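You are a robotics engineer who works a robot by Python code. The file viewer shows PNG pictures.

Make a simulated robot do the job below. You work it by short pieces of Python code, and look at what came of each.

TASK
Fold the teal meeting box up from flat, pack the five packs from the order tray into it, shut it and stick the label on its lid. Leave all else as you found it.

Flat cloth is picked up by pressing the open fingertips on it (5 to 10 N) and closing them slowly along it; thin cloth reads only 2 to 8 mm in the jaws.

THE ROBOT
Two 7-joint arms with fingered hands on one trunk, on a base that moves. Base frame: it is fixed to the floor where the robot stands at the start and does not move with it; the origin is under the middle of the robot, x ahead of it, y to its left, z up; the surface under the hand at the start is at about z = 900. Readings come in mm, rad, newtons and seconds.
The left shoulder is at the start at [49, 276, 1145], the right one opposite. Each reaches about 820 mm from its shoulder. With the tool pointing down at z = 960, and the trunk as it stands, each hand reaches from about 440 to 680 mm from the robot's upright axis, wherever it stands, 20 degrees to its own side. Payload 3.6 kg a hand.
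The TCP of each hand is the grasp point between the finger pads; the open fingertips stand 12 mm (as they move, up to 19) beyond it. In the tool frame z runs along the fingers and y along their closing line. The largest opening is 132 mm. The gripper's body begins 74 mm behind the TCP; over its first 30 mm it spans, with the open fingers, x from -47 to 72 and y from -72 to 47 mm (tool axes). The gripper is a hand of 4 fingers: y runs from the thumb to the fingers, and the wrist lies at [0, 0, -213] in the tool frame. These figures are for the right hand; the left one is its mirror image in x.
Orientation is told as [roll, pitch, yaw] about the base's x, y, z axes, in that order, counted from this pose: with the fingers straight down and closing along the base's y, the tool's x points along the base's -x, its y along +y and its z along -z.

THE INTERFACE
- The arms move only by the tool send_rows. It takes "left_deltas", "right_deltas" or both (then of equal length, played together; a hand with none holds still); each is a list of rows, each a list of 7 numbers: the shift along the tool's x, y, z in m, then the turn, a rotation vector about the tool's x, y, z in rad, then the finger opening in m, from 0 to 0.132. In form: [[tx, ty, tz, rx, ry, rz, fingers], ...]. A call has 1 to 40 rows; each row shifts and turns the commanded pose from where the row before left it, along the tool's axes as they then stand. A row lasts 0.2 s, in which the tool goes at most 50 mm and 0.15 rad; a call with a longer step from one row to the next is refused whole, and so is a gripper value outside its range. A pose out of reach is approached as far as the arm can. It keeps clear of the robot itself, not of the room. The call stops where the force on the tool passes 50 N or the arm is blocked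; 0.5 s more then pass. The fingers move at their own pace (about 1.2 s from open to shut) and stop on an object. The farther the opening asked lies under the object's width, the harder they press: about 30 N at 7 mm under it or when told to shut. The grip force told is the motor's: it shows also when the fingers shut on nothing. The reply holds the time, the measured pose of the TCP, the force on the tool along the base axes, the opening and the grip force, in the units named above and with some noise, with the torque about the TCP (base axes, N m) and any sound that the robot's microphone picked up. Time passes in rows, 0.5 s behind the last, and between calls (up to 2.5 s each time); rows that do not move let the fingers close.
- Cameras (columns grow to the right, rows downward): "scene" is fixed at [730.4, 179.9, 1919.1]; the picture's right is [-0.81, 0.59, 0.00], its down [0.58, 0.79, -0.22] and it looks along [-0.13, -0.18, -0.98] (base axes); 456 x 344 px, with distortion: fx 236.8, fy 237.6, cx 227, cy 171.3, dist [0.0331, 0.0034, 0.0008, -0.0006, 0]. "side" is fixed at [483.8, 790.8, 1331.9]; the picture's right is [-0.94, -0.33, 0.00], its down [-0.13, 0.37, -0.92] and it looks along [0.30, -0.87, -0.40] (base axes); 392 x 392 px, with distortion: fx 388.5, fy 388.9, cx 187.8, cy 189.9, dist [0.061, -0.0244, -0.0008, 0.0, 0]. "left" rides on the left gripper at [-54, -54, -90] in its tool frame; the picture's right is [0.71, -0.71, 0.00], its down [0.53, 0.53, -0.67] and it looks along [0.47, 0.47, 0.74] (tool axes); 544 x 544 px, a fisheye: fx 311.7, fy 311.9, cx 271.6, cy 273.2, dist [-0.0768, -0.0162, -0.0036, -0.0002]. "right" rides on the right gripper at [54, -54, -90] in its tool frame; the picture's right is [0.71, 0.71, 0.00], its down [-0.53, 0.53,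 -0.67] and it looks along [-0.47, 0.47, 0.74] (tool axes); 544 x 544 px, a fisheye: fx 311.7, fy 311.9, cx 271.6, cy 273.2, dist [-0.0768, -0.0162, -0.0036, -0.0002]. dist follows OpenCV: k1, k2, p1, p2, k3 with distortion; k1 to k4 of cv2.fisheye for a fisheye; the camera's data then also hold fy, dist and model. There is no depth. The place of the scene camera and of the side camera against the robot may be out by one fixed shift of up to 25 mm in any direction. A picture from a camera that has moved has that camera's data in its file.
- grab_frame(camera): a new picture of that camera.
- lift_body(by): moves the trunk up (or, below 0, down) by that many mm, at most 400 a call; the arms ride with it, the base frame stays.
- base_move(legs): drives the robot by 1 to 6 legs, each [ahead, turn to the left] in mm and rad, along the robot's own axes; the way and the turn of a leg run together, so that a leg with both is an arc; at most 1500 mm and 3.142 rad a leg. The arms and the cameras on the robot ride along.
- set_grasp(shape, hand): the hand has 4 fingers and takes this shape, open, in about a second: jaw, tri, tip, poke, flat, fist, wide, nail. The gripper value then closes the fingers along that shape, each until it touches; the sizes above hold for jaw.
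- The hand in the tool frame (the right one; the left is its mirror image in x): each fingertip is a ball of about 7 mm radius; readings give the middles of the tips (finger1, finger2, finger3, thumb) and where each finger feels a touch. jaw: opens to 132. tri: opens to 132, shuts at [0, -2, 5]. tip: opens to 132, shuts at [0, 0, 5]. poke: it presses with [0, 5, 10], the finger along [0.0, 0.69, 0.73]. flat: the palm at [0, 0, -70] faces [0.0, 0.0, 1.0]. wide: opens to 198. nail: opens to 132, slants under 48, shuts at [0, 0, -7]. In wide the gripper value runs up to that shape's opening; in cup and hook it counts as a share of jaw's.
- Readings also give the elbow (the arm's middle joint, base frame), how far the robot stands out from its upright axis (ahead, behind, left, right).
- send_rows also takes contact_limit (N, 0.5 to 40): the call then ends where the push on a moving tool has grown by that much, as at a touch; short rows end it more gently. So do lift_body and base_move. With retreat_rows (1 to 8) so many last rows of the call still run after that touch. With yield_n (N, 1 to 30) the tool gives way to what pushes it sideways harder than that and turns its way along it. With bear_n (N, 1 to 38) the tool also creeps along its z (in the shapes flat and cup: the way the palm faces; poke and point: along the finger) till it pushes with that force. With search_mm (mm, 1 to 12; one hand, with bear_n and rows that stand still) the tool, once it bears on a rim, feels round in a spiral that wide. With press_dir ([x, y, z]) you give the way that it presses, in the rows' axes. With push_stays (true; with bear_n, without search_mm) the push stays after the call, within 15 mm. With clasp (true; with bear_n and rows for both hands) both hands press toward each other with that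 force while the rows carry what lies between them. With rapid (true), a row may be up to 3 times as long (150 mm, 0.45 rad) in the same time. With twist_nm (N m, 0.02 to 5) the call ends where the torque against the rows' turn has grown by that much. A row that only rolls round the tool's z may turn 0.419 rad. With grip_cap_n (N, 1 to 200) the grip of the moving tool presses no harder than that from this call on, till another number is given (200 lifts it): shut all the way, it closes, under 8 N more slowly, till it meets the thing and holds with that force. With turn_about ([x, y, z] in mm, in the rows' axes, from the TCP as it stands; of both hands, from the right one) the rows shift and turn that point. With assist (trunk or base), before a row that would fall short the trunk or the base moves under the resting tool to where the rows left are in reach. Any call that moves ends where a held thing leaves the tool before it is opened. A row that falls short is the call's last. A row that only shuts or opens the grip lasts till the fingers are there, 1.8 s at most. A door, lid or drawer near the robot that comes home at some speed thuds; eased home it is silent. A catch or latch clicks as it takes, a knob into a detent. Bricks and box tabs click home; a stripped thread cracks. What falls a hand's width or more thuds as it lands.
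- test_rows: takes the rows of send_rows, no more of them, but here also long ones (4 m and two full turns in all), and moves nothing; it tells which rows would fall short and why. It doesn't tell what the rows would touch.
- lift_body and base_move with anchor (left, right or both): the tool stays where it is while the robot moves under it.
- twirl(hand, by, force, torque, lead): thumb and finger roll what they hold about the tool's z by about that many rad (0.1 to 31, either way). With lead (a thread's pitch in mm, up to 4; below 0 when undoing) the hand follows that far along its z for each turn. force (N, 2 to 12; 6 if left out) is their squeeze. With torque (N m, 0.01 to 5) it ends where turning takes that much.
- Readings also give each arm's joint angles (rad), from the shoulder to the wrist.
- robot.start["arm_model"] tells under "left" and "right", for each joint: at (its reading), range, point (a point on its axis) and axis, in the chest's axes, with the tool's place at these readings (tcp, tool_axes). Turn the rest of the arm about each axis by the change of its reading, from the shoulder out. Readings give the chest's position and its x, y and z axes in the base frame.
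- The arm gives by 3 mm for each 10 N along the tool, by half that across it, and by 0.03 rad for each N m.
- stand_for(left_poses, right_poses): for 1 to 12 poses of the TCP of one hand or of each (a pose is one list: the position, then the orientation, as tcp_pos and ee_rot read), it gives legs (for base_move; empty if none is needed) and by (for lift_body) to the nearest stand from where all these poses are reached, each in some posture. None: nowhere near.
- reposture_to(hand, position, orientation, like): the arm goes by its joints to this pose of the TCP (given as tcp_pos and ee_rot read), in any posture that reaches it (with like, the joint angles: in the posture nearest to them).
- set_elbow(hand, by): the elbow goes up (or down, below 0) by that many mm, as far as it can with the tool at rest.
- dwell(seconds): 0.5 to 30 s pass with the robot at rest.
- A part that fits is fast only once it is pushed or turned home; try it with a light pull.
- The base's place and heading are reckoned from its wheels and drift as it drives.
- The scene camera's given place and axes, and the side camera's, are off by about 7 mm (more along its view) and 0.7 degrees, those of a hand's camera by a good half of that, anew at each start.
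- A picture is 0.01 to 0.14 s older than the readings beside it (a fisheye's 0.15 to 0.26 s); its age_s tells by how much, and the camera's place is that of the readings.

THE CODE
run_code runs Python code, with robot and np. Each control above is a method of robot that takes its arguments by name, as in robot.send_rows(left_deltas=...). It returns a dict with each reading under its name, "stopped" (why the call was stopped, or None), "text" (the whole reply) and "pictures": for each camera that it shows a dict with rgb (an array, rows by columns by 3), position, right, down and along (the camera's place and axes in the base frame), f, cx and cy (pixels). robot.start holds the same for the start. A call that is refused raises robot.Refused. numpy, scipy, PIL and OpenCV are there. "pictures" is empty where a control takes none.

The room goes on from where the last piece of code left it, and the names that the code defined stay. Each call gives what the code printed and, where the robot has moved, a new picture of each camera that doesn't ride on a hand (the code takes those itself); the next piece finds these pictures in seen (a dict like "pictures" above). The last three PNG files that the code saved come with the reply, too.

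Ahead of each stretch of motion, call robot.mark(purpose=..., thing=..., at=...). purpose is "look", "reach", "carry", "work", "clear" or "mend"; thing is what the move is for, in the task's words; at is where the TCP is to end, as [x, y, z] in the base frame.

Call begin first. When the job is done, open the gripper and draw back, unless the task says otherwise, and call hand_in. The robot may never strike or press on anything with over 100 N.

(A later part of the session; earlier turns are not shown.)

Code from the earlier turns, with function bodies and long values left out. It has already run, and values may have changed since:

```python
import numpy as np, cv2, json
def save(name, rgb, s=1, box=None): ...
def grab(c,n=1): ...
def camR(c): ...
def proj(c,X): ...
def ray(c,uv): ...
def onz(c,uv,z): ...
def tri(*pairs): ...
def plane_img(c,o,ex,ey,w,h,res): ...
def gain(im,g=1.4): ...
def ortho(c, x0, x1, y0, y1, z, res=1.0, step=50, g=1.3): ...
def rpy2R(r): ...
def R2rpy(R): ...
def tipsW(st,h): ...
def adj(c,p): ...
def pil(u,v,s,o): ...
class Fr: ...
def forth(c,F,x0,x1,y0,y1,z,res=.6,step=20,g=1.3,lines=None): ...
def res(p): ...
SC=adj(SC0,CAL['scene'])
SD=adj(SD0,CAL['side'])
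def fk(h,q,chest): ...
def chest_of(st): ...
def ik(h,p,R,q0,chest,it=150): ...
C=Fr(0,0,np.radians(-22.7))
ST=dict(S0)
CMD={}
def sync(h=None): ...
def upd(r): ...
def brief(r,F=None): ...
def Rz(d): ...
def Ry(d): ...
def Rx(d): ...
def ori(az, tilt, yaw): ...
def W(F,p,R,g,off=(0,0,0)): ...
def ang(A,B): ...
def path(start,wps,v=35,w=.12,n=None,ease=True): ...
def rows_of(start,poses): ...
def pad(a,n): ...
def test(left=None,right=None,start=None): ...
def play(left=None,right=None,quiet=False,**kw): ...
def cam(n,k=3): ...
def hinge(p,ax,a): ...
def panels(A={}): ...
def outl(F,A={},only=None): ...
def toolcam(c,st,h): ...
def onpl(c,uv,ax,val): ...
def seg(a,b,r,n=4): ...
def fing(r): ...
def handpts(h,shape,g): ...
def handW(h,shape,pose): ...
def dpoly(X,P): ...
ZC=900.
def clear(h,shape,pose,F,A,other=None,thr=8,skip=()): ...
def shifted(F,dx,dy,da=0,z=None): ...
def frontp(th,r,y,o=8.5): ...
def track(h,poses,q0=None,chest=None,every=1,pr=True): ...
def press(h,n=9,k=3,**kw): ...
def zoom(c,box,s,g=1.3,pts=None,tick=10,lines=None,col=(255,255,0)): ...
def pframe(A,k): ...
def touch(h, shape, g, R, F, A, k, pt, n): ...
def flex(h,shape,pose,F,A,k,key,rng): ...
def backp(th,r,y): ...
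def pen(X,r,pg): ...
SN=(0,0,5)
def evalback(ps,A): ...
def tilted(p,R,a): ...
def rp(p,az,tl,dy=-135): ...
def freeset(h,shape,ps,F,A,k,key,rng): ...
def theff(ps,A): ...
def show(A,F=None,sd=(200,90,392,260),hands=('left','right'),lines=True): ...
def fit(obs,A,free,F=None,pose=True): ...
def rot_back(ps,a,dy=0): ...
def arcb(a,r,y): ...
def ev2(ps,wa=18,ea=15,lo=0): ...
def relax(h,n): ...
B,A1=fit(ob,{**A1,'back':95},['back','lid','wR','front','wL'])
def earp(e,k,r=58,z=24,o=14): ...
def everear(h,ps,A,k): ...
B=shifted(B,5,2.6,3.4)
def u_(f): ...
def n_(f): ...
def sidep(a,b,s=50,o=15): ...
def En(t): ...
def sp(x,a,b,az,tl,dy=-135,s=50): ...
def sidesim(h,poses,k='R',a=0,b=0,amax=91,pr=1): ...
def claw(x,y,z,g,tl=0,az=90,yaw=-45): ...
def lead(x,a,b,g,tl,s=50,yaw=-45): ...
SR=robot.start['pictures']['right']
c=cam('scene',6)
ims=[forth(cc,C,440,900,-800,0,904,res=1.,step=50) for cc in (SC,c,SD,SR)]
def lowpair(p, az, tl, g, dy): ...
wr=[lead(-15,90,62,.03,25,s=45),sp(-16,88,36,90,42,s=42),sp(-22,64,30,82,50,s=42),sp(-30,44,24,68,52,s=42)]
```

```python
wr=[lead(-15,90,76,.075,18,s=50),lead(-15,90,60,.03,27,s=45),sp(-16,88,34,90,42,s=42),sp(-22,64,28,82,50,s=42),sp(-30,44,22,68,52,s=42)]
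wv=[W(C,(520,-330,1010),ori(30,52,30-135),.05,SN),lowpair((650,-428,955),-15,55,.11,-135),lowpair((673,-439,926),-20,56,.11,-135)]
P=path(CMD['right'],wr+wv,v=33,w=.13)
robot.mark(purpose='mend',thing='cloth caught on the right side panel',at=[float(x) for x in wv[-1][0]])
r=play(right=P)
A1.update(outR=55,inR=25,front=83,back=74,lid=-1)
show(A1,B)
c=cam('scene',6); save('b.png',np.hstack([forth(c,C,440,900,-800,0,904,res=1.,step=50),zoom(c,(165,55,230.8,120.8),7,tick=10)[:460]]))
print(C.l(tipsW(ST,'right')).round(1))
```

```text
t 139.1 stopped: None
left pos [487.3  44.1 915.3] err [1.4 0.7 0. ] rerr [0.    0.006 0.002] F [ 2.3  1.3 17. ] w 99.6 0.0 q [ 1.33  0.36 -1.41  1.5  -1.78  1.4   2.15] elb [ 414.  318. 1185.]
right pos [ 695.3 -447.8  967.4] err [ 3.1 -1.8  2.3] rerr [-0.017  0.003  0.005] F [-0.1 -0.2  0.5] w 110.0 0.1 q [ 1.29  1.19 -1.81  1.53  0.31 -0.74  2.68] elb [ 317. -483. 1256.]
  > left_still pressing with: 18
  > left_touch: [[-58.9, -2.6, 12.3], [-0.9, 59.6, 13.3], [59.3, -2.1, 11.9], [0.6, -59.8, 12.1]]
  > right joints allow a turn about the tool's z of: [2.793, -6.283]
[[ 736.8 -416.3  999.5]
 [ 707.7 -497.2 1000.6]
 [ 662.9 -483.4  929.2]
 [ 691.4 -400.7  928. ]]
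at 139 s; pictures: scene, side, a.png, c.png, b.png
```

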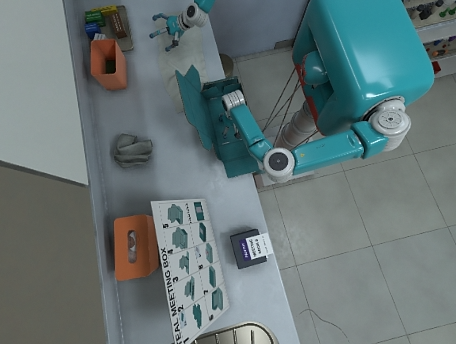

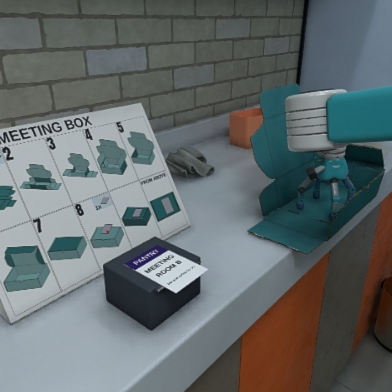

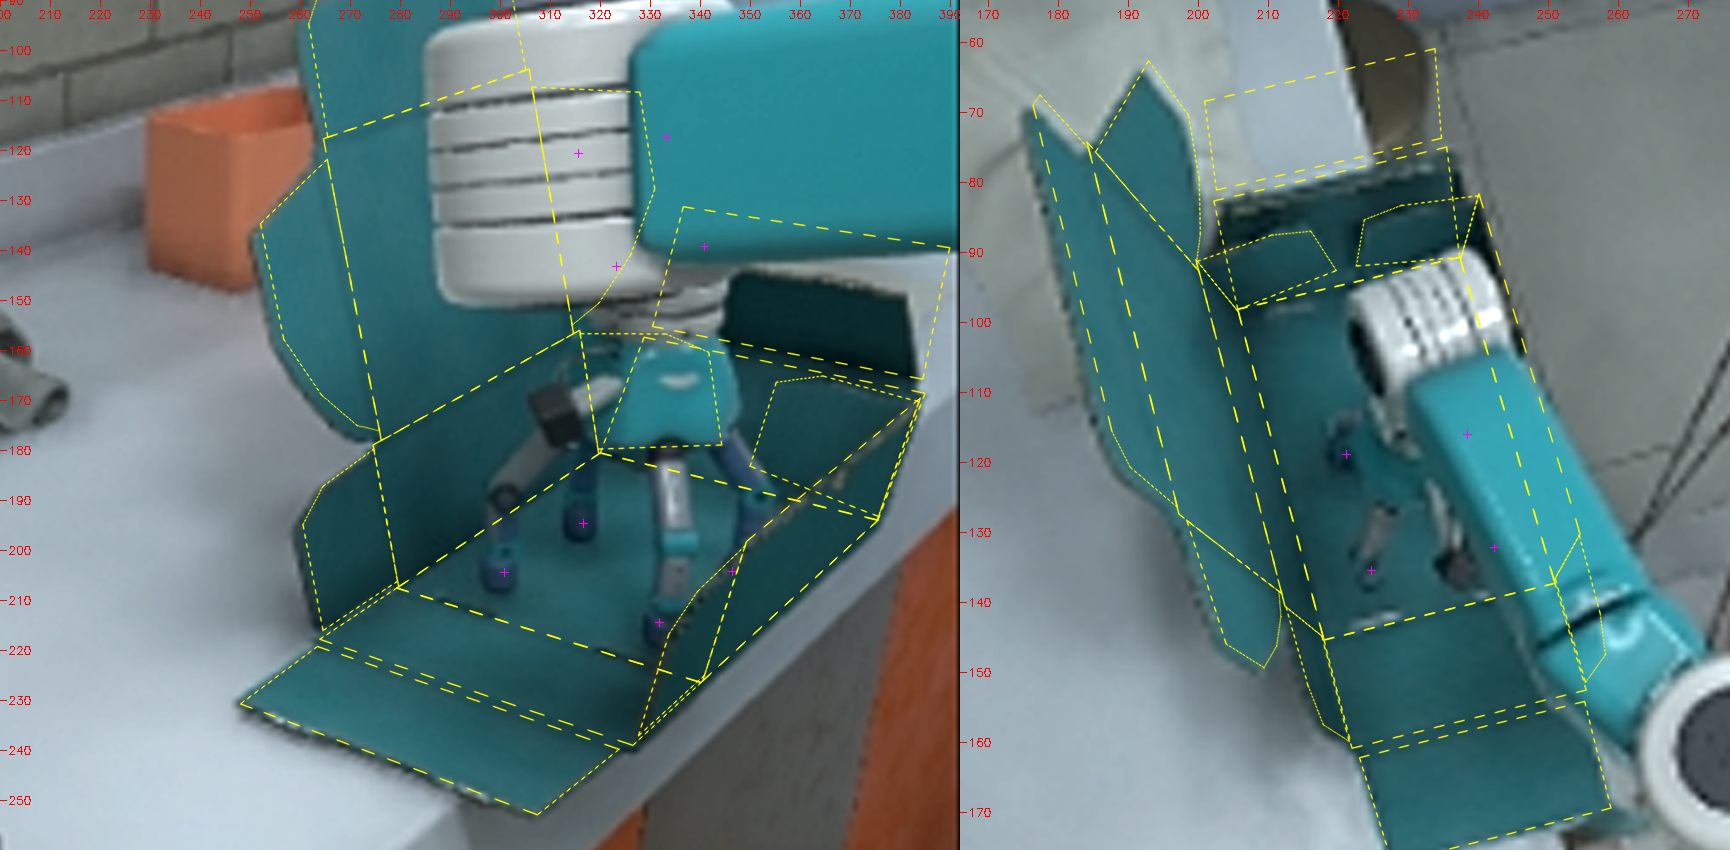

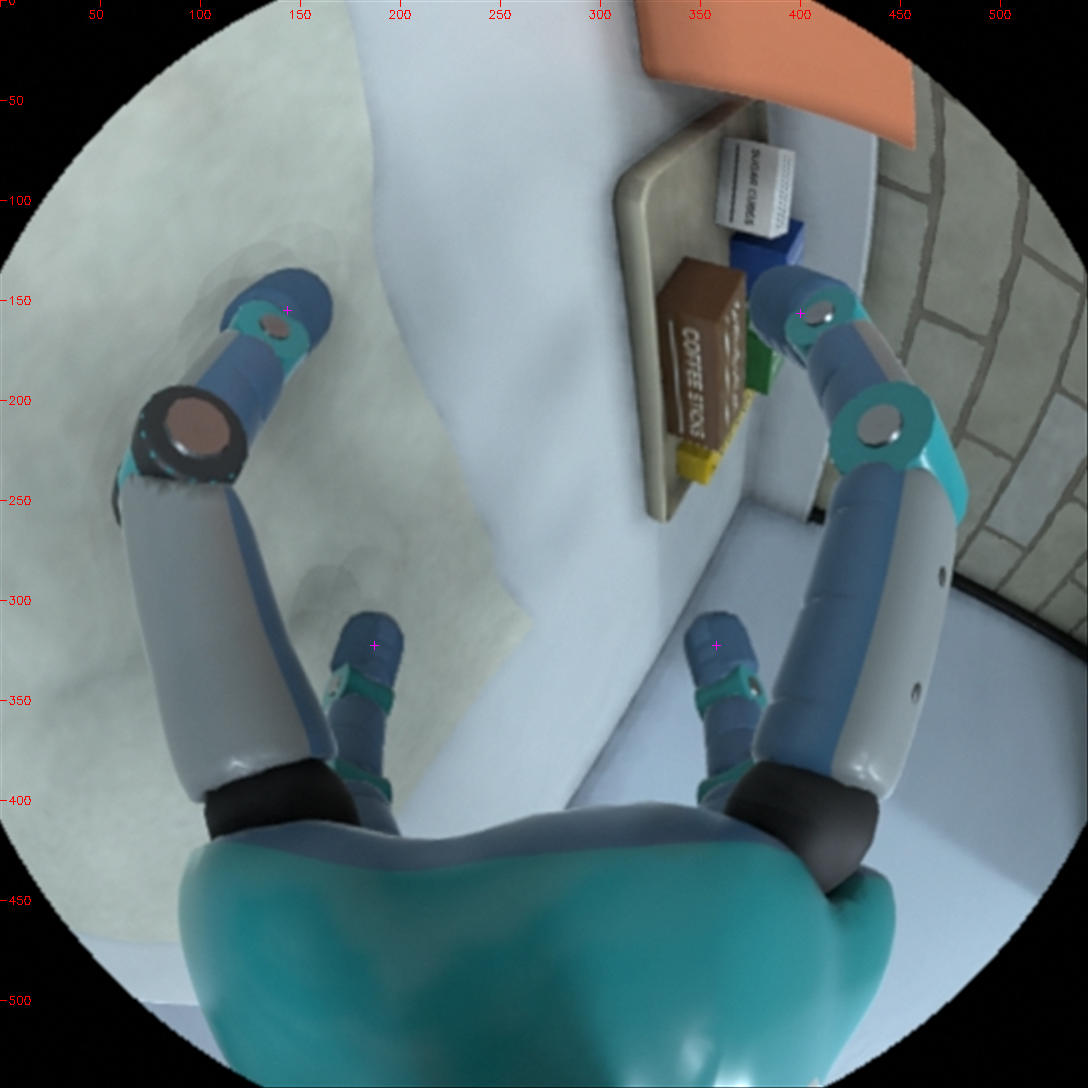

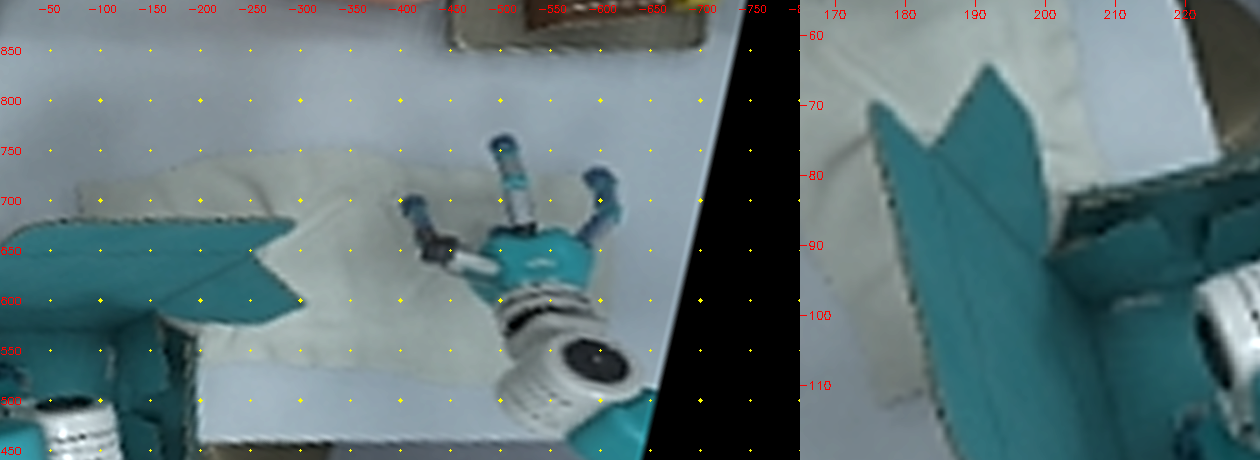

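```python
PK1=cam('right',4)
w1=lowpair((675,-440,915),-20,56,.11,-135)
robot.mark(purpose='mend',thing='cloth, back to its place',at=[float(x) for x in lowpair((742,-562,912),-20,56,.11,-135)[0]])
play(right=path(CMD['right'],[w1],v=8),quiet=True)
w2=lowpair((742,-562,915),-20,56,.11,-135)
d=w1[1].T@np.array([0,0,-1.])
r=play(right=[w1]*3+path(w1,[w2],v=13),bear_n=7,press_dir=[float(x) for x in d]); sync('right')
print(C.l(tipsW(ST,'right')).round(1))
show(A1,B,lines=False)
c=cam('scene',6); save('b.png',np.hstack([forth(c,C,440,900,-800,0,904,res=1.,step=50),zoom(c,(165,55,230.8,120.8),7,tick=10)[:460]]))
```

```text
t 143.6 stopped: None
left pos [487.1  44.2 915.5] err [1.2 0.8 0.2] rerr [ 0.004 -0.001  0.001] F [ 1.6 -0.1 16.6] w 100.4 0.0 q [ 1.33  0.36 -1.41  1.5  -1.78  1.4   2.15] elb [ 413.  317. 1183.]
right pos [ 763.5 -569.2  948.3] err [ 2.3 -0.2 -5.8] rerr [ 0.    -0.002  0.007] F [-2.1  2.7  7.2] w 109.9 0.1 q [ 1.25  0.93 -2.07  0.67  0.84 -0.1   2.36] elb [ 355. -432. 1211.]
  > left_still pressing with: 18
  > left_touch: [[-58.9, -1.3, 11.8], -, [59.7, -0.1, 11.9], -]
  > right_touch: [-, -, -, [-3.5, -66.7, 11.2]]
  > right joints allow a turn about the tool's z of: [3.665, -6.283]
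[[ 804.8 -538.2  981.2]
 [ 775.9 -619.2  980.7]
 [ 730.2 -603.5  908.6]
 [ 758.9 -521.8  909.2]]
at 144 s; pictures: scene, side, a.png, c.png, b.png
```

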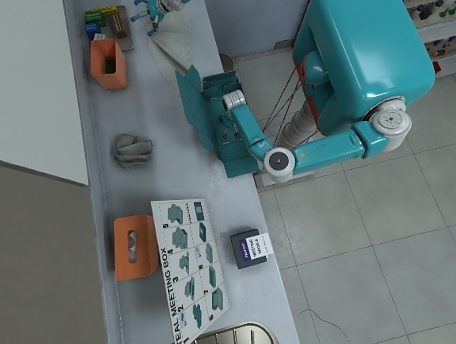

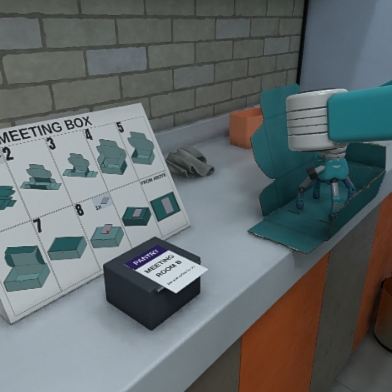

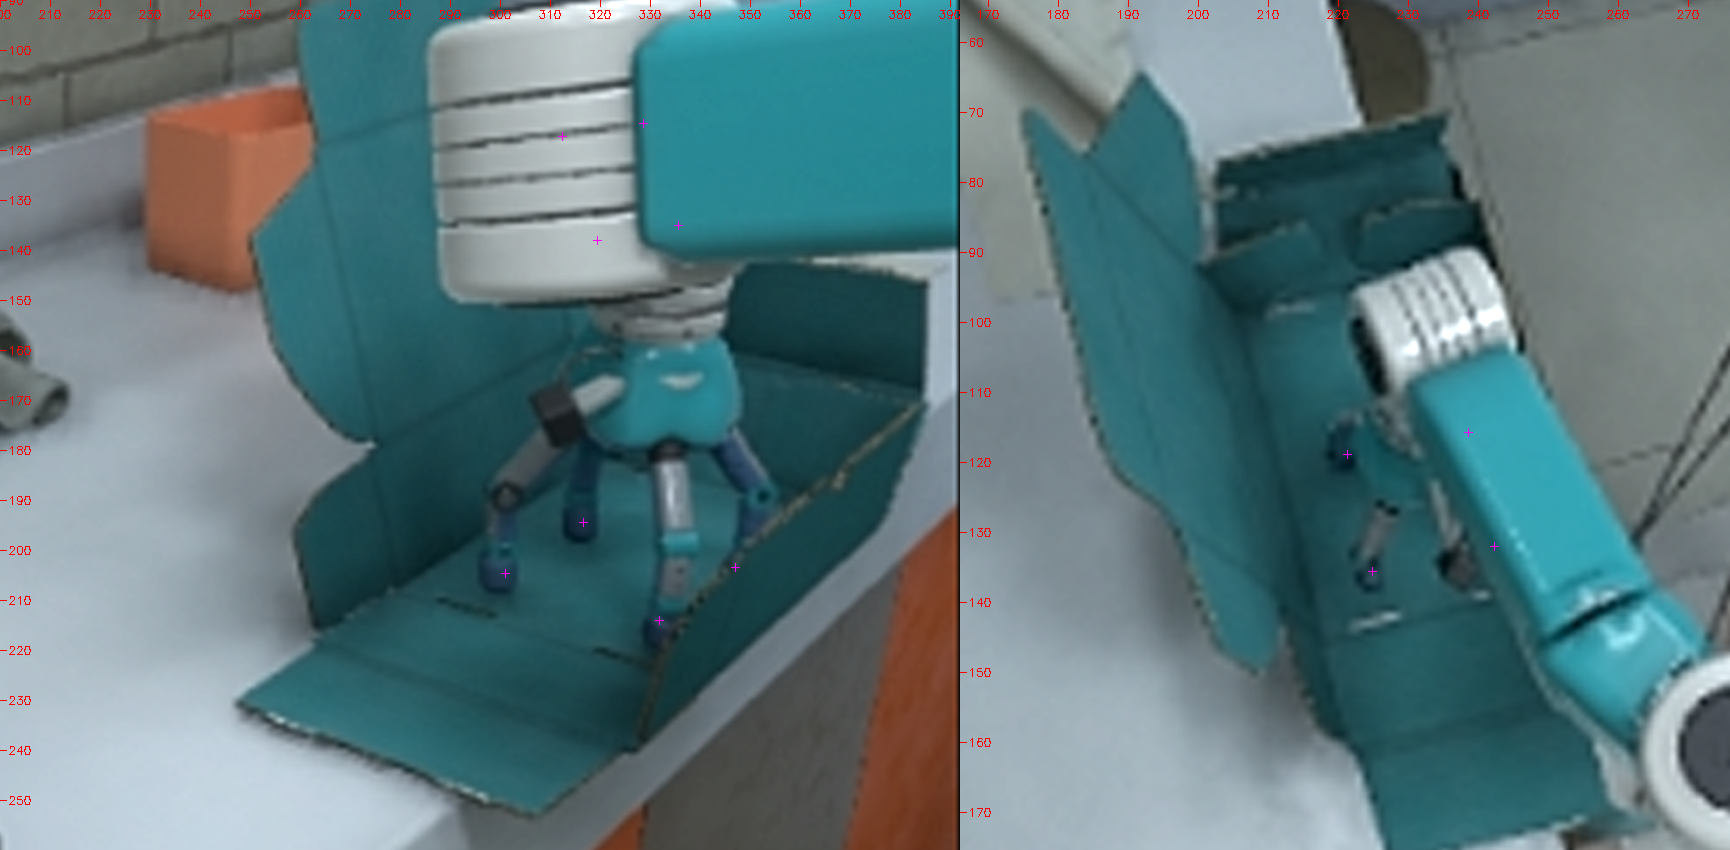

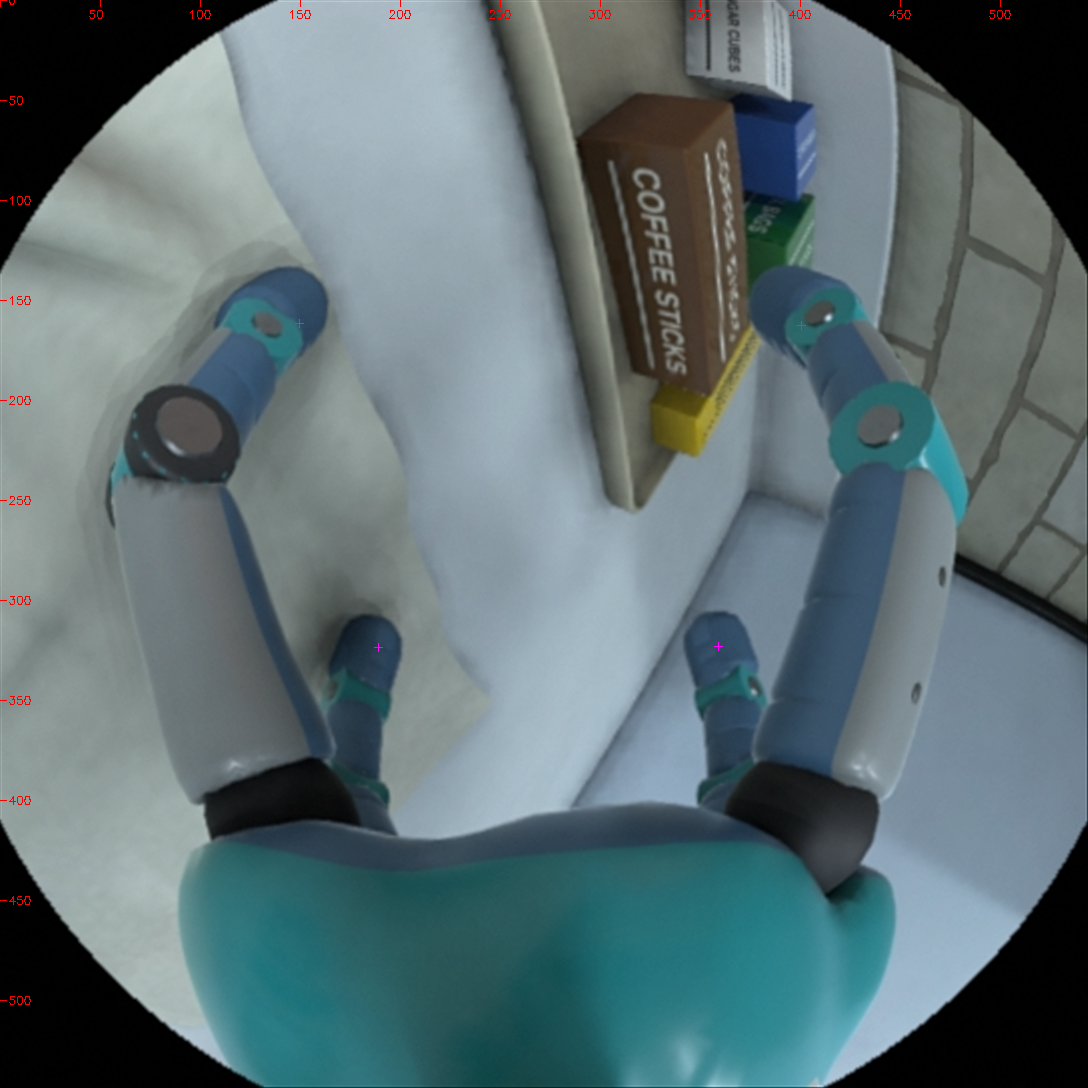

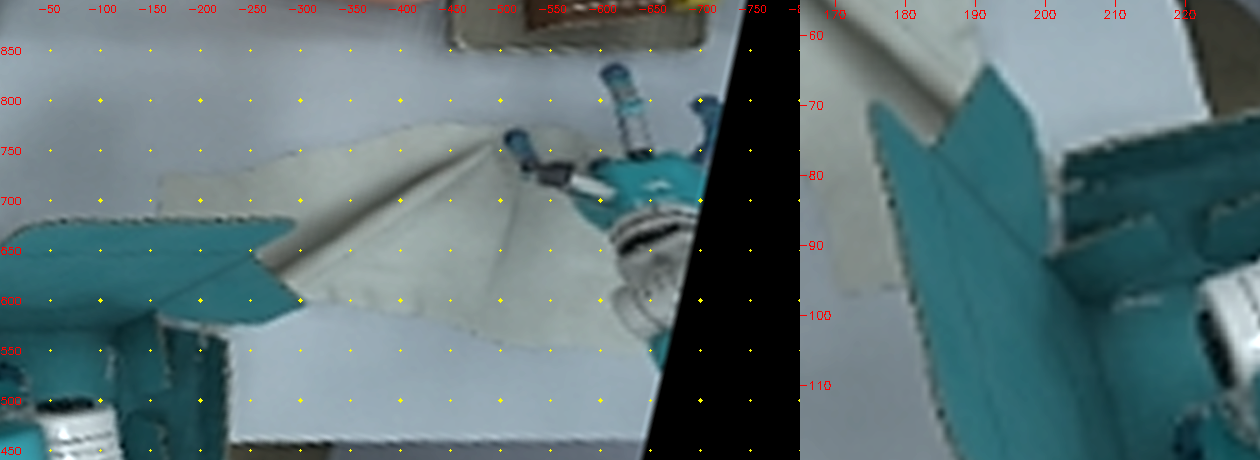

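```python
PK2=cam('right',4)
c=cam('scene',14); save('a.png',zoom(c,(185,62,225,102),24,tick=5,g=1.5))
c=cam('side',10); save('b.png',zoom(c,(300,130,392,200),14,tick=10,g=1.6))
c=cam('left',4); save('c.png',zoom(c,(150,340,420,480),6,tick=20,g=1.6))
```

```text
at 144 s; pictures: a.png, b.png, c.png
```

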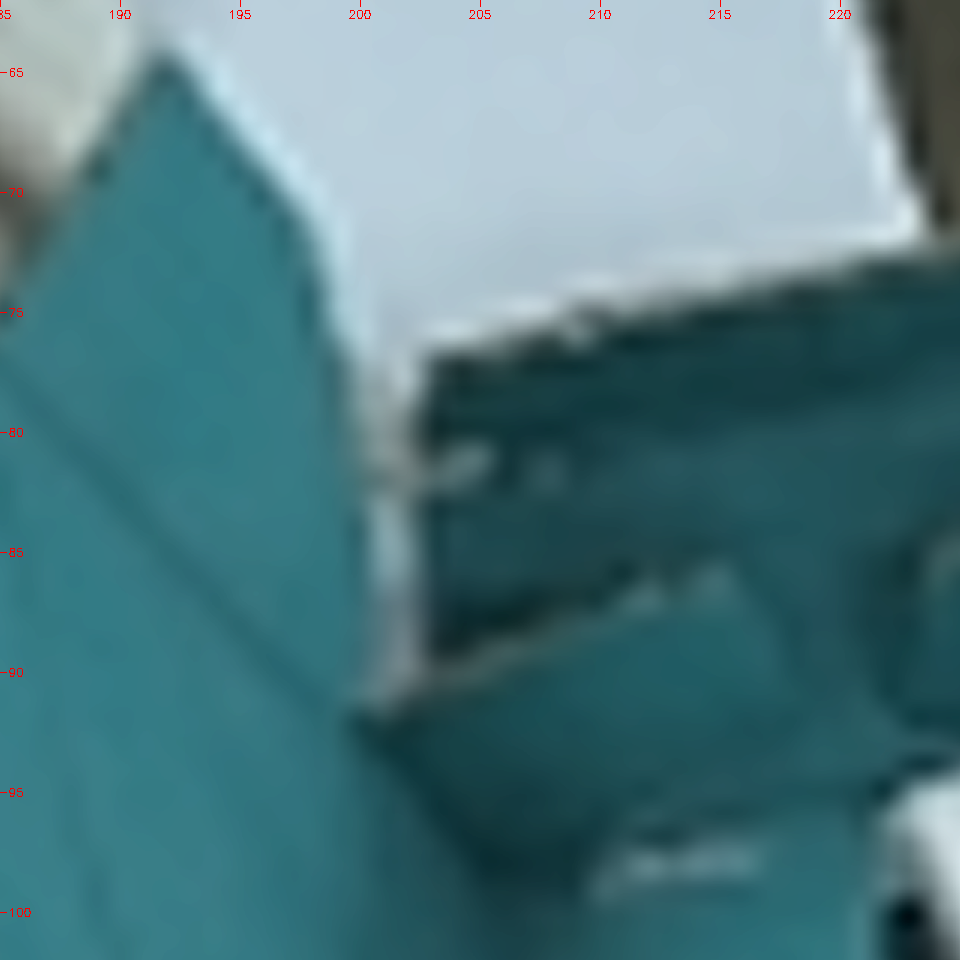

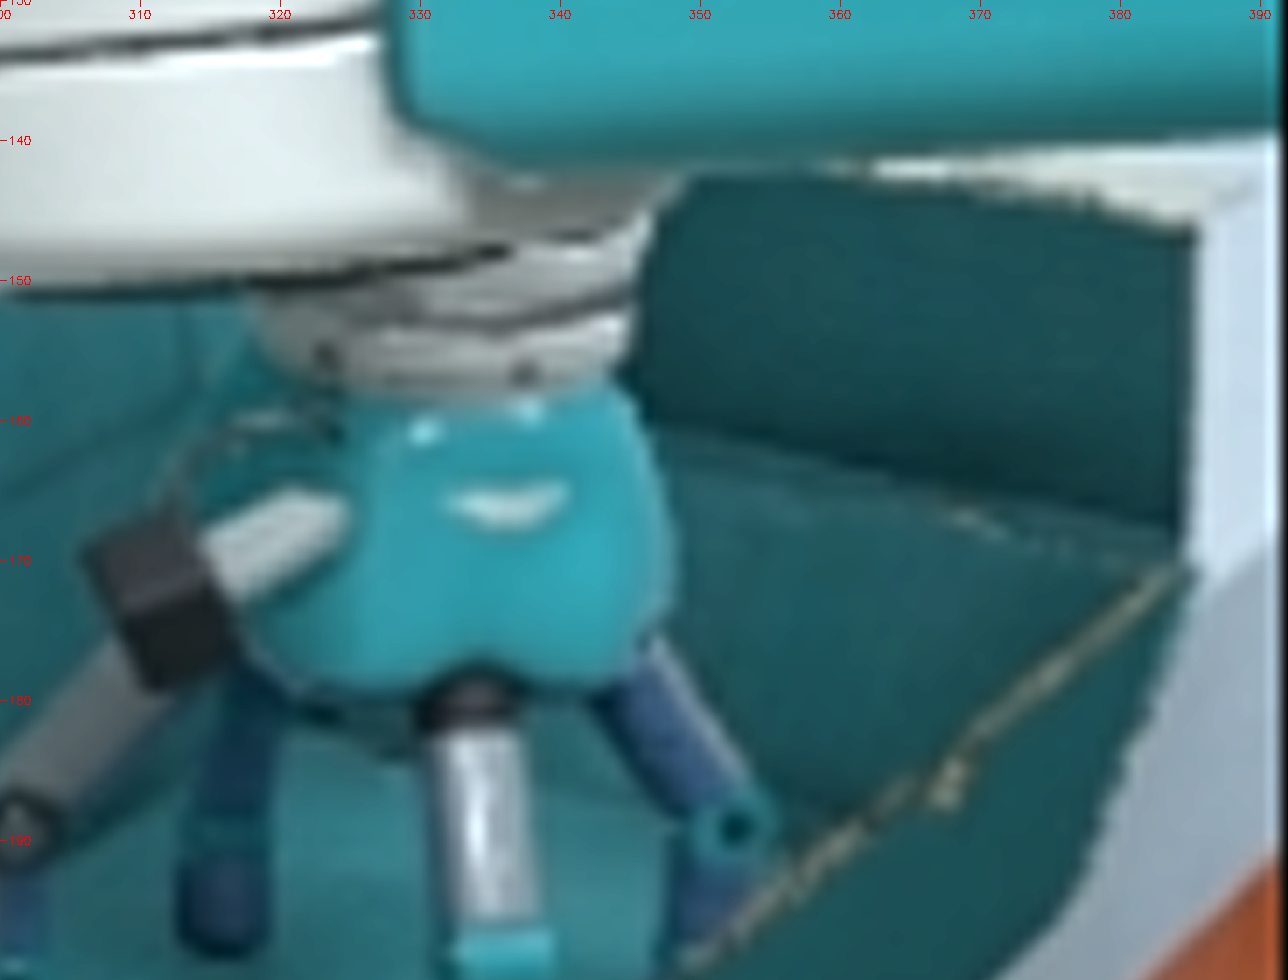

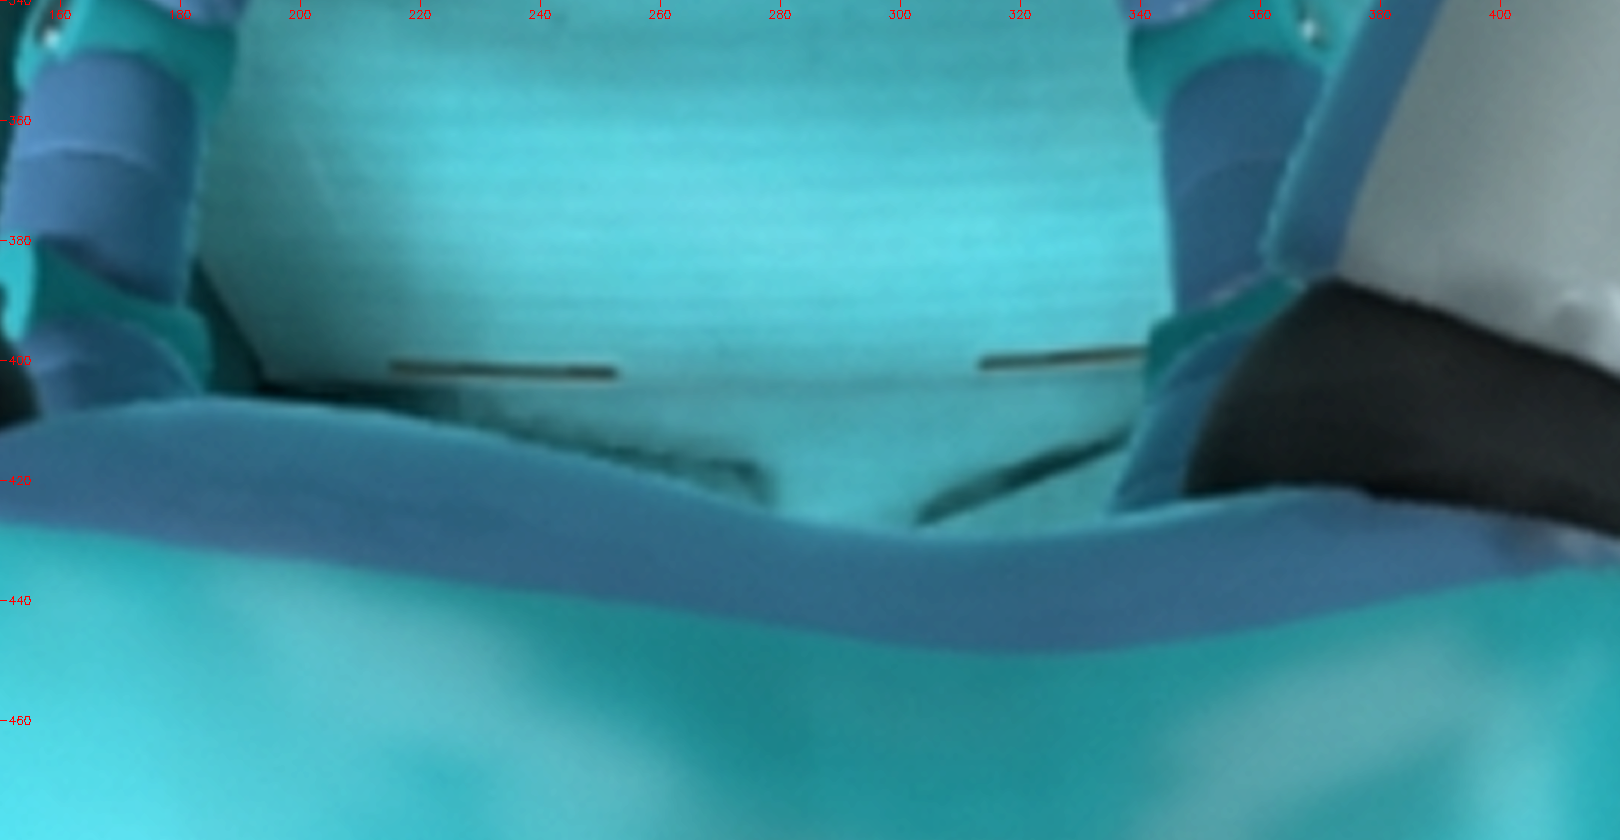

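```python
def cp(p,az,tl,dy=-135,g=0): return W(C,p,ori(az,tl,az+dy),g,SN)
A1.update(outR=54,inR=62)
relax('right',7)
p0,R0,g0=CMD['right']
w=[(p0+[0,0,30],R0,.1),cp((715,-400,975),15,50,g=.03),cp((680,-235,955),44,45),cp((682,-203,917),48,44)]
P=path(CMD['right'],w,v=35,w=.13)
w2=[cp((745,-222,917),32,44),cp((785,-258,917),18,44)]
P2=path(w[-1],w2,v=12)
for i,ps in enumerate(P+P2):
    c_=clear('right','jaw',ps,B,A1,thr=20)
    c_.pop('counter',None)
    if c_: print(i,c_)
r=test(right=P+P2)
if 'every row' in r['text']:
    robot.mark(purpose='mend',thing='cloth, off the side panel and back to its place',at=[float(x) for x in w2[-1][0]])
    play(right=P)
    d=CMD['right'][1].T@np.array([0,0,-1.])
    r=play(right=[w[-1]]*3+P2,bear_n=13,press_dir=[float(x) for x in d]); sync('right')
    show(A1,B,lines=False,hands=('right',))
    c=cam('scene',8); save('c.png',np.hstack([forth(c,C,440,900,-800,0,904,res=1.,step=50),zoom(c,(175,58,221,104),10,tick=10)[:460]]))
```

```text
TEST 26 every row is in reach
right fingertips at the last pose, as now bent (base frame): [[660.0, -503.0, 938.0], [652.0, -589.0, 940.0], [589.0, -585.0, 880.0], [596.0, -498.0, 879.0]]
t 146.9 stopped: None
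left pos [487.1  44.2 915.3] err [1.2 0.8 0. ] rerr [0.002 0.001 0.001] F [ 2.3  1.  17.3] w 99.7 0.0 q [ 1.32  0.36 -1.42  1.5  -1.79  1.39  2.15] elb [ 414.  317. 1185.]
right pos [ 681.6 -208.7  917.5] err [ 2.  -3.1 -3.1] rerr [-0.015 -0.003 -0.004] F [-1.4 -2.2  8.6] w 0.0 16.0 q [ 1.52  0.83 -2.22  1.28  0.45  0.23  2.14] elb [ 389. -387. 1275.]
  > left_still pressing with: 18
  > left_touch: [[-58.6, -1.1, 11.6], [-1.1, 60.3, 11.5], [61.0, -0.8, 11.7], -]
  > right_touch: [-, -, [-4.4, -1.8, 12.3], -]
  > right joints allow a turn about the tool's z of: [1.222, -6.283]
t 150.4 stopped: None
left pos [487.   44.2 915.5] err [1.1 0.8 0.2] rerr [0.008 0.002 0.001] F [ 2.1 -0.  19.2] w 100.7 0.1 q [ 1.32  0.35 -1.42  1.49 -1.78  1.4   2.14] elb [ 409.  316. 1185.]
right pos [ 783.6 -258.4  915.7] err [ 1.9  0.7 -4.9] rerr [-0.015 -0.002  0.   ] F [-2.4  3.8 11.5] w 0.0 30.0 q [ 1.53  0.53 -2.52  0.83  0.7   0.16  2.62] elb [ 414. -312. 1247.]
  > left_still pressing with: 18
  > left_touch: [[-60.5, 0.7, 13.9], -, [60.1, 0.0, 12.0], -]
  > right joints allow a turn about the tool's z of: [0.524, -6.283]
at 151 s; pictures: scene, side, a.png, b.png, c.png
```

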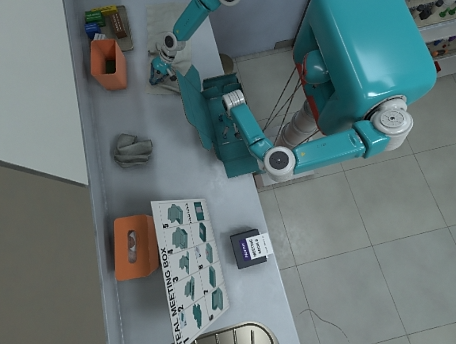

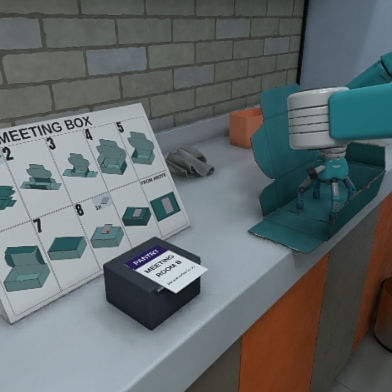

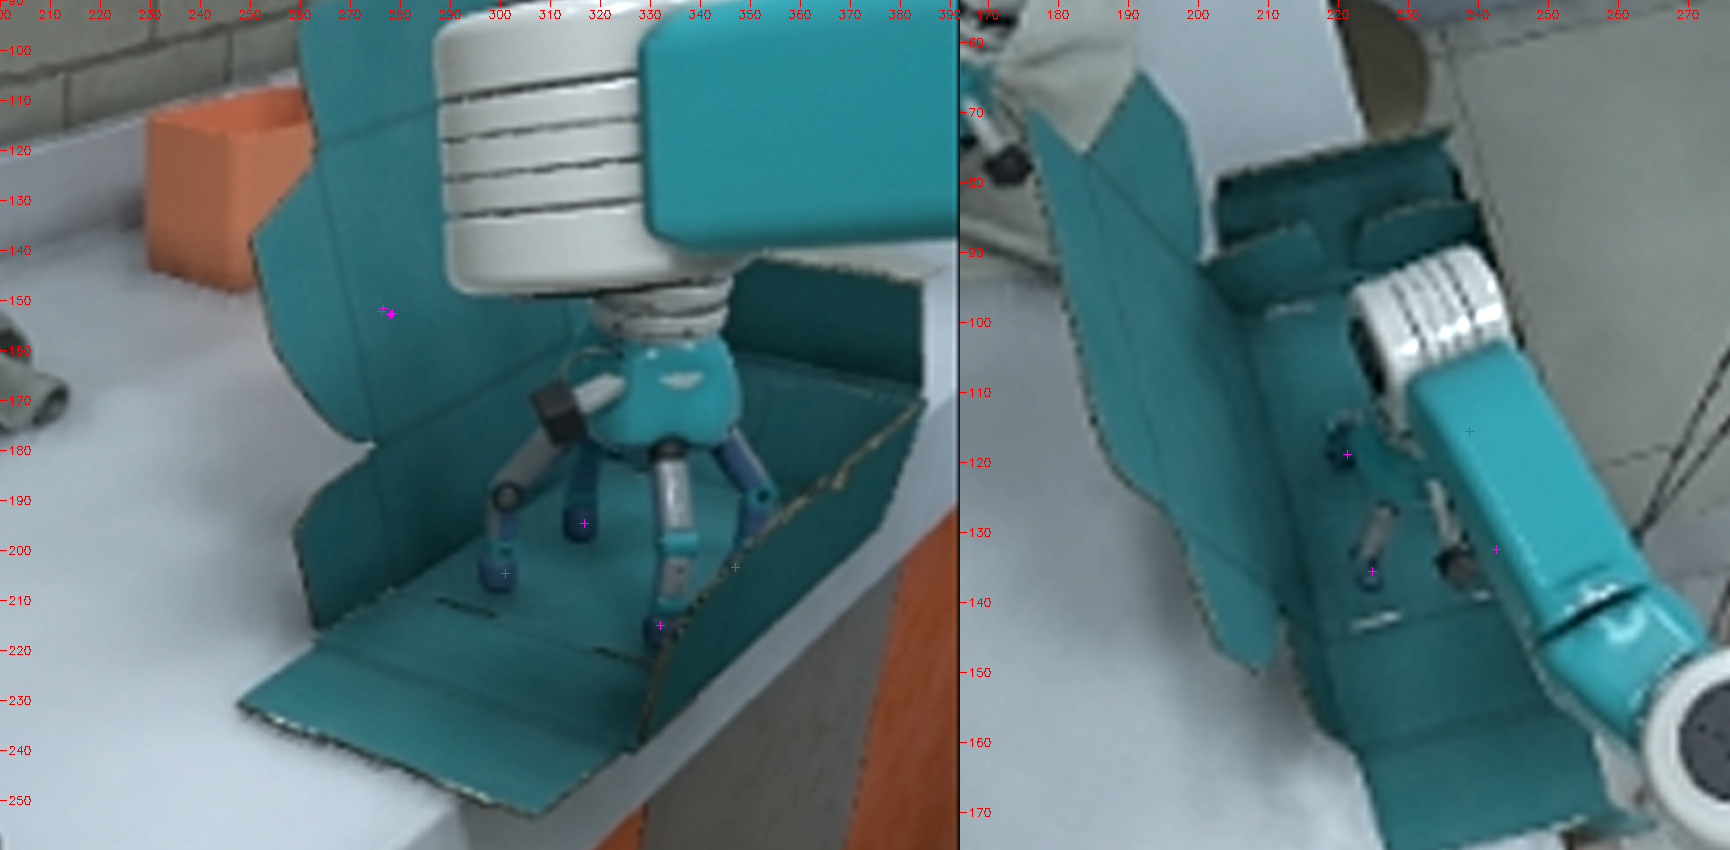

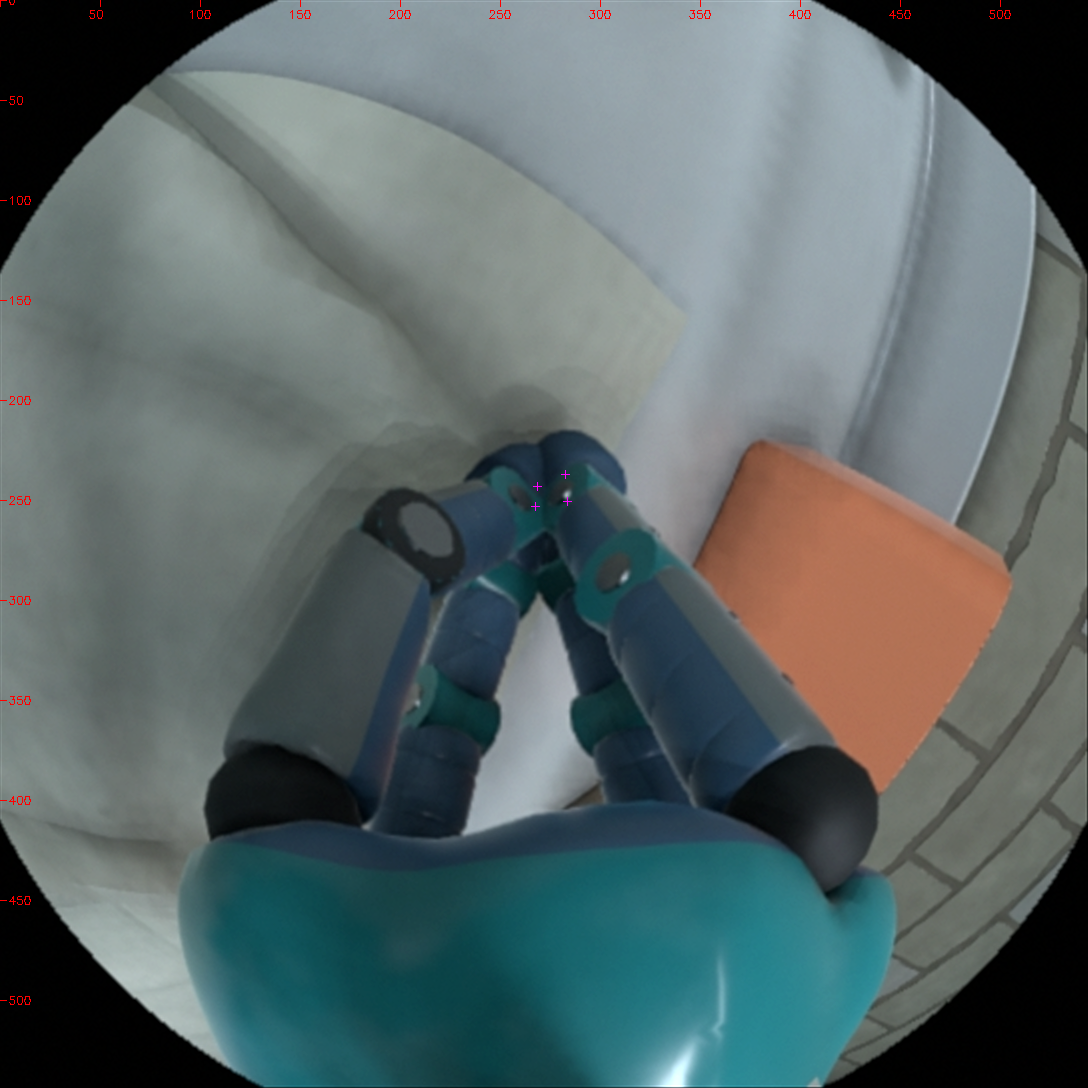

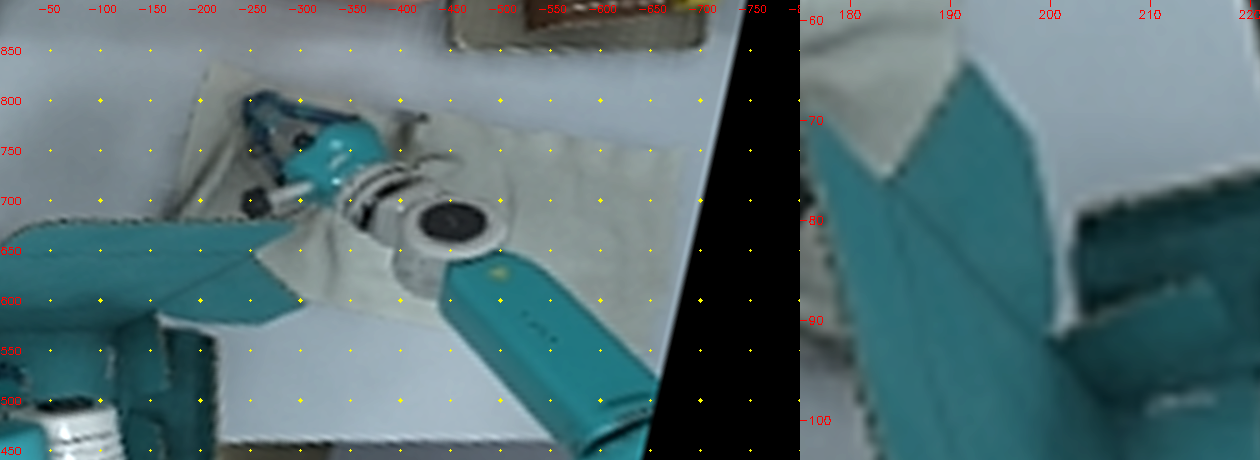

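```python
relax('right',11)
p0,R0,g0=CMD['right']
w=[(p0+[0,0,22],R0,0),cp((725,-330,955),12,45),cp((686,-372,942),5,45),cp((684,-378,920),4,45)]
P=path(CMD['right'],w,v=30,w=.13)
w2=[cp((689,-440,920),2,45)]
P2=path(w[-1],w2,v=13)
robot.mark(purpose='mend',thing='cloth, back to its place',at=[float(x) for x in w2[-1][0]])
play(right=P,quiet=True)
d=CMD['right'][1].T@np.array([0,0,-1.])
r=play(right=[w[-1]]*2+P2,bear_n=9,press_dir=[float(x) for x in d]); sync('right')
c=cam('scene',8); save('c.png',np.vstack([forth(c,C,440,900,-800,0,904,res=1.,step=50),forth(SC,C,440,900,-800,0,904,res=1.,step=50)]))
```

```text
t 155.2 stopped: None
left pos [485.5  44.5 916. ] err [-0.4  1.1  0.7] rerr [-0.    -0.001  0.002] F [ 1.4 -1.3 16.3] w 99.7 0.1 q [ 1.32  0.36 -1.41  1.5  -1.79  1.39  2.15] elb [ 411.  319. 1189.]
right pos [ 685.1 -440.9  916.7] err [-0.4 -0.7 -6.8] rerr [ 0.001 -0.008 -0.002] F [-1.1  2.1 11.1] w 0.0 30.4 q [ 1.34  1.15 -2.05  1.32  0.39 -0.16  2.5 ] elb [ 324. -477. 1259.]
  > left_still pressing with: 18
  > left_touch: [[-58.6, -0.8, 11.7], -, [59.3, -1.0, 12.0], -]
  > right joints allow a turn about the tool's z of: [4.014, -6.283]
at 156 s; pictures: scene, side, c.png
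```

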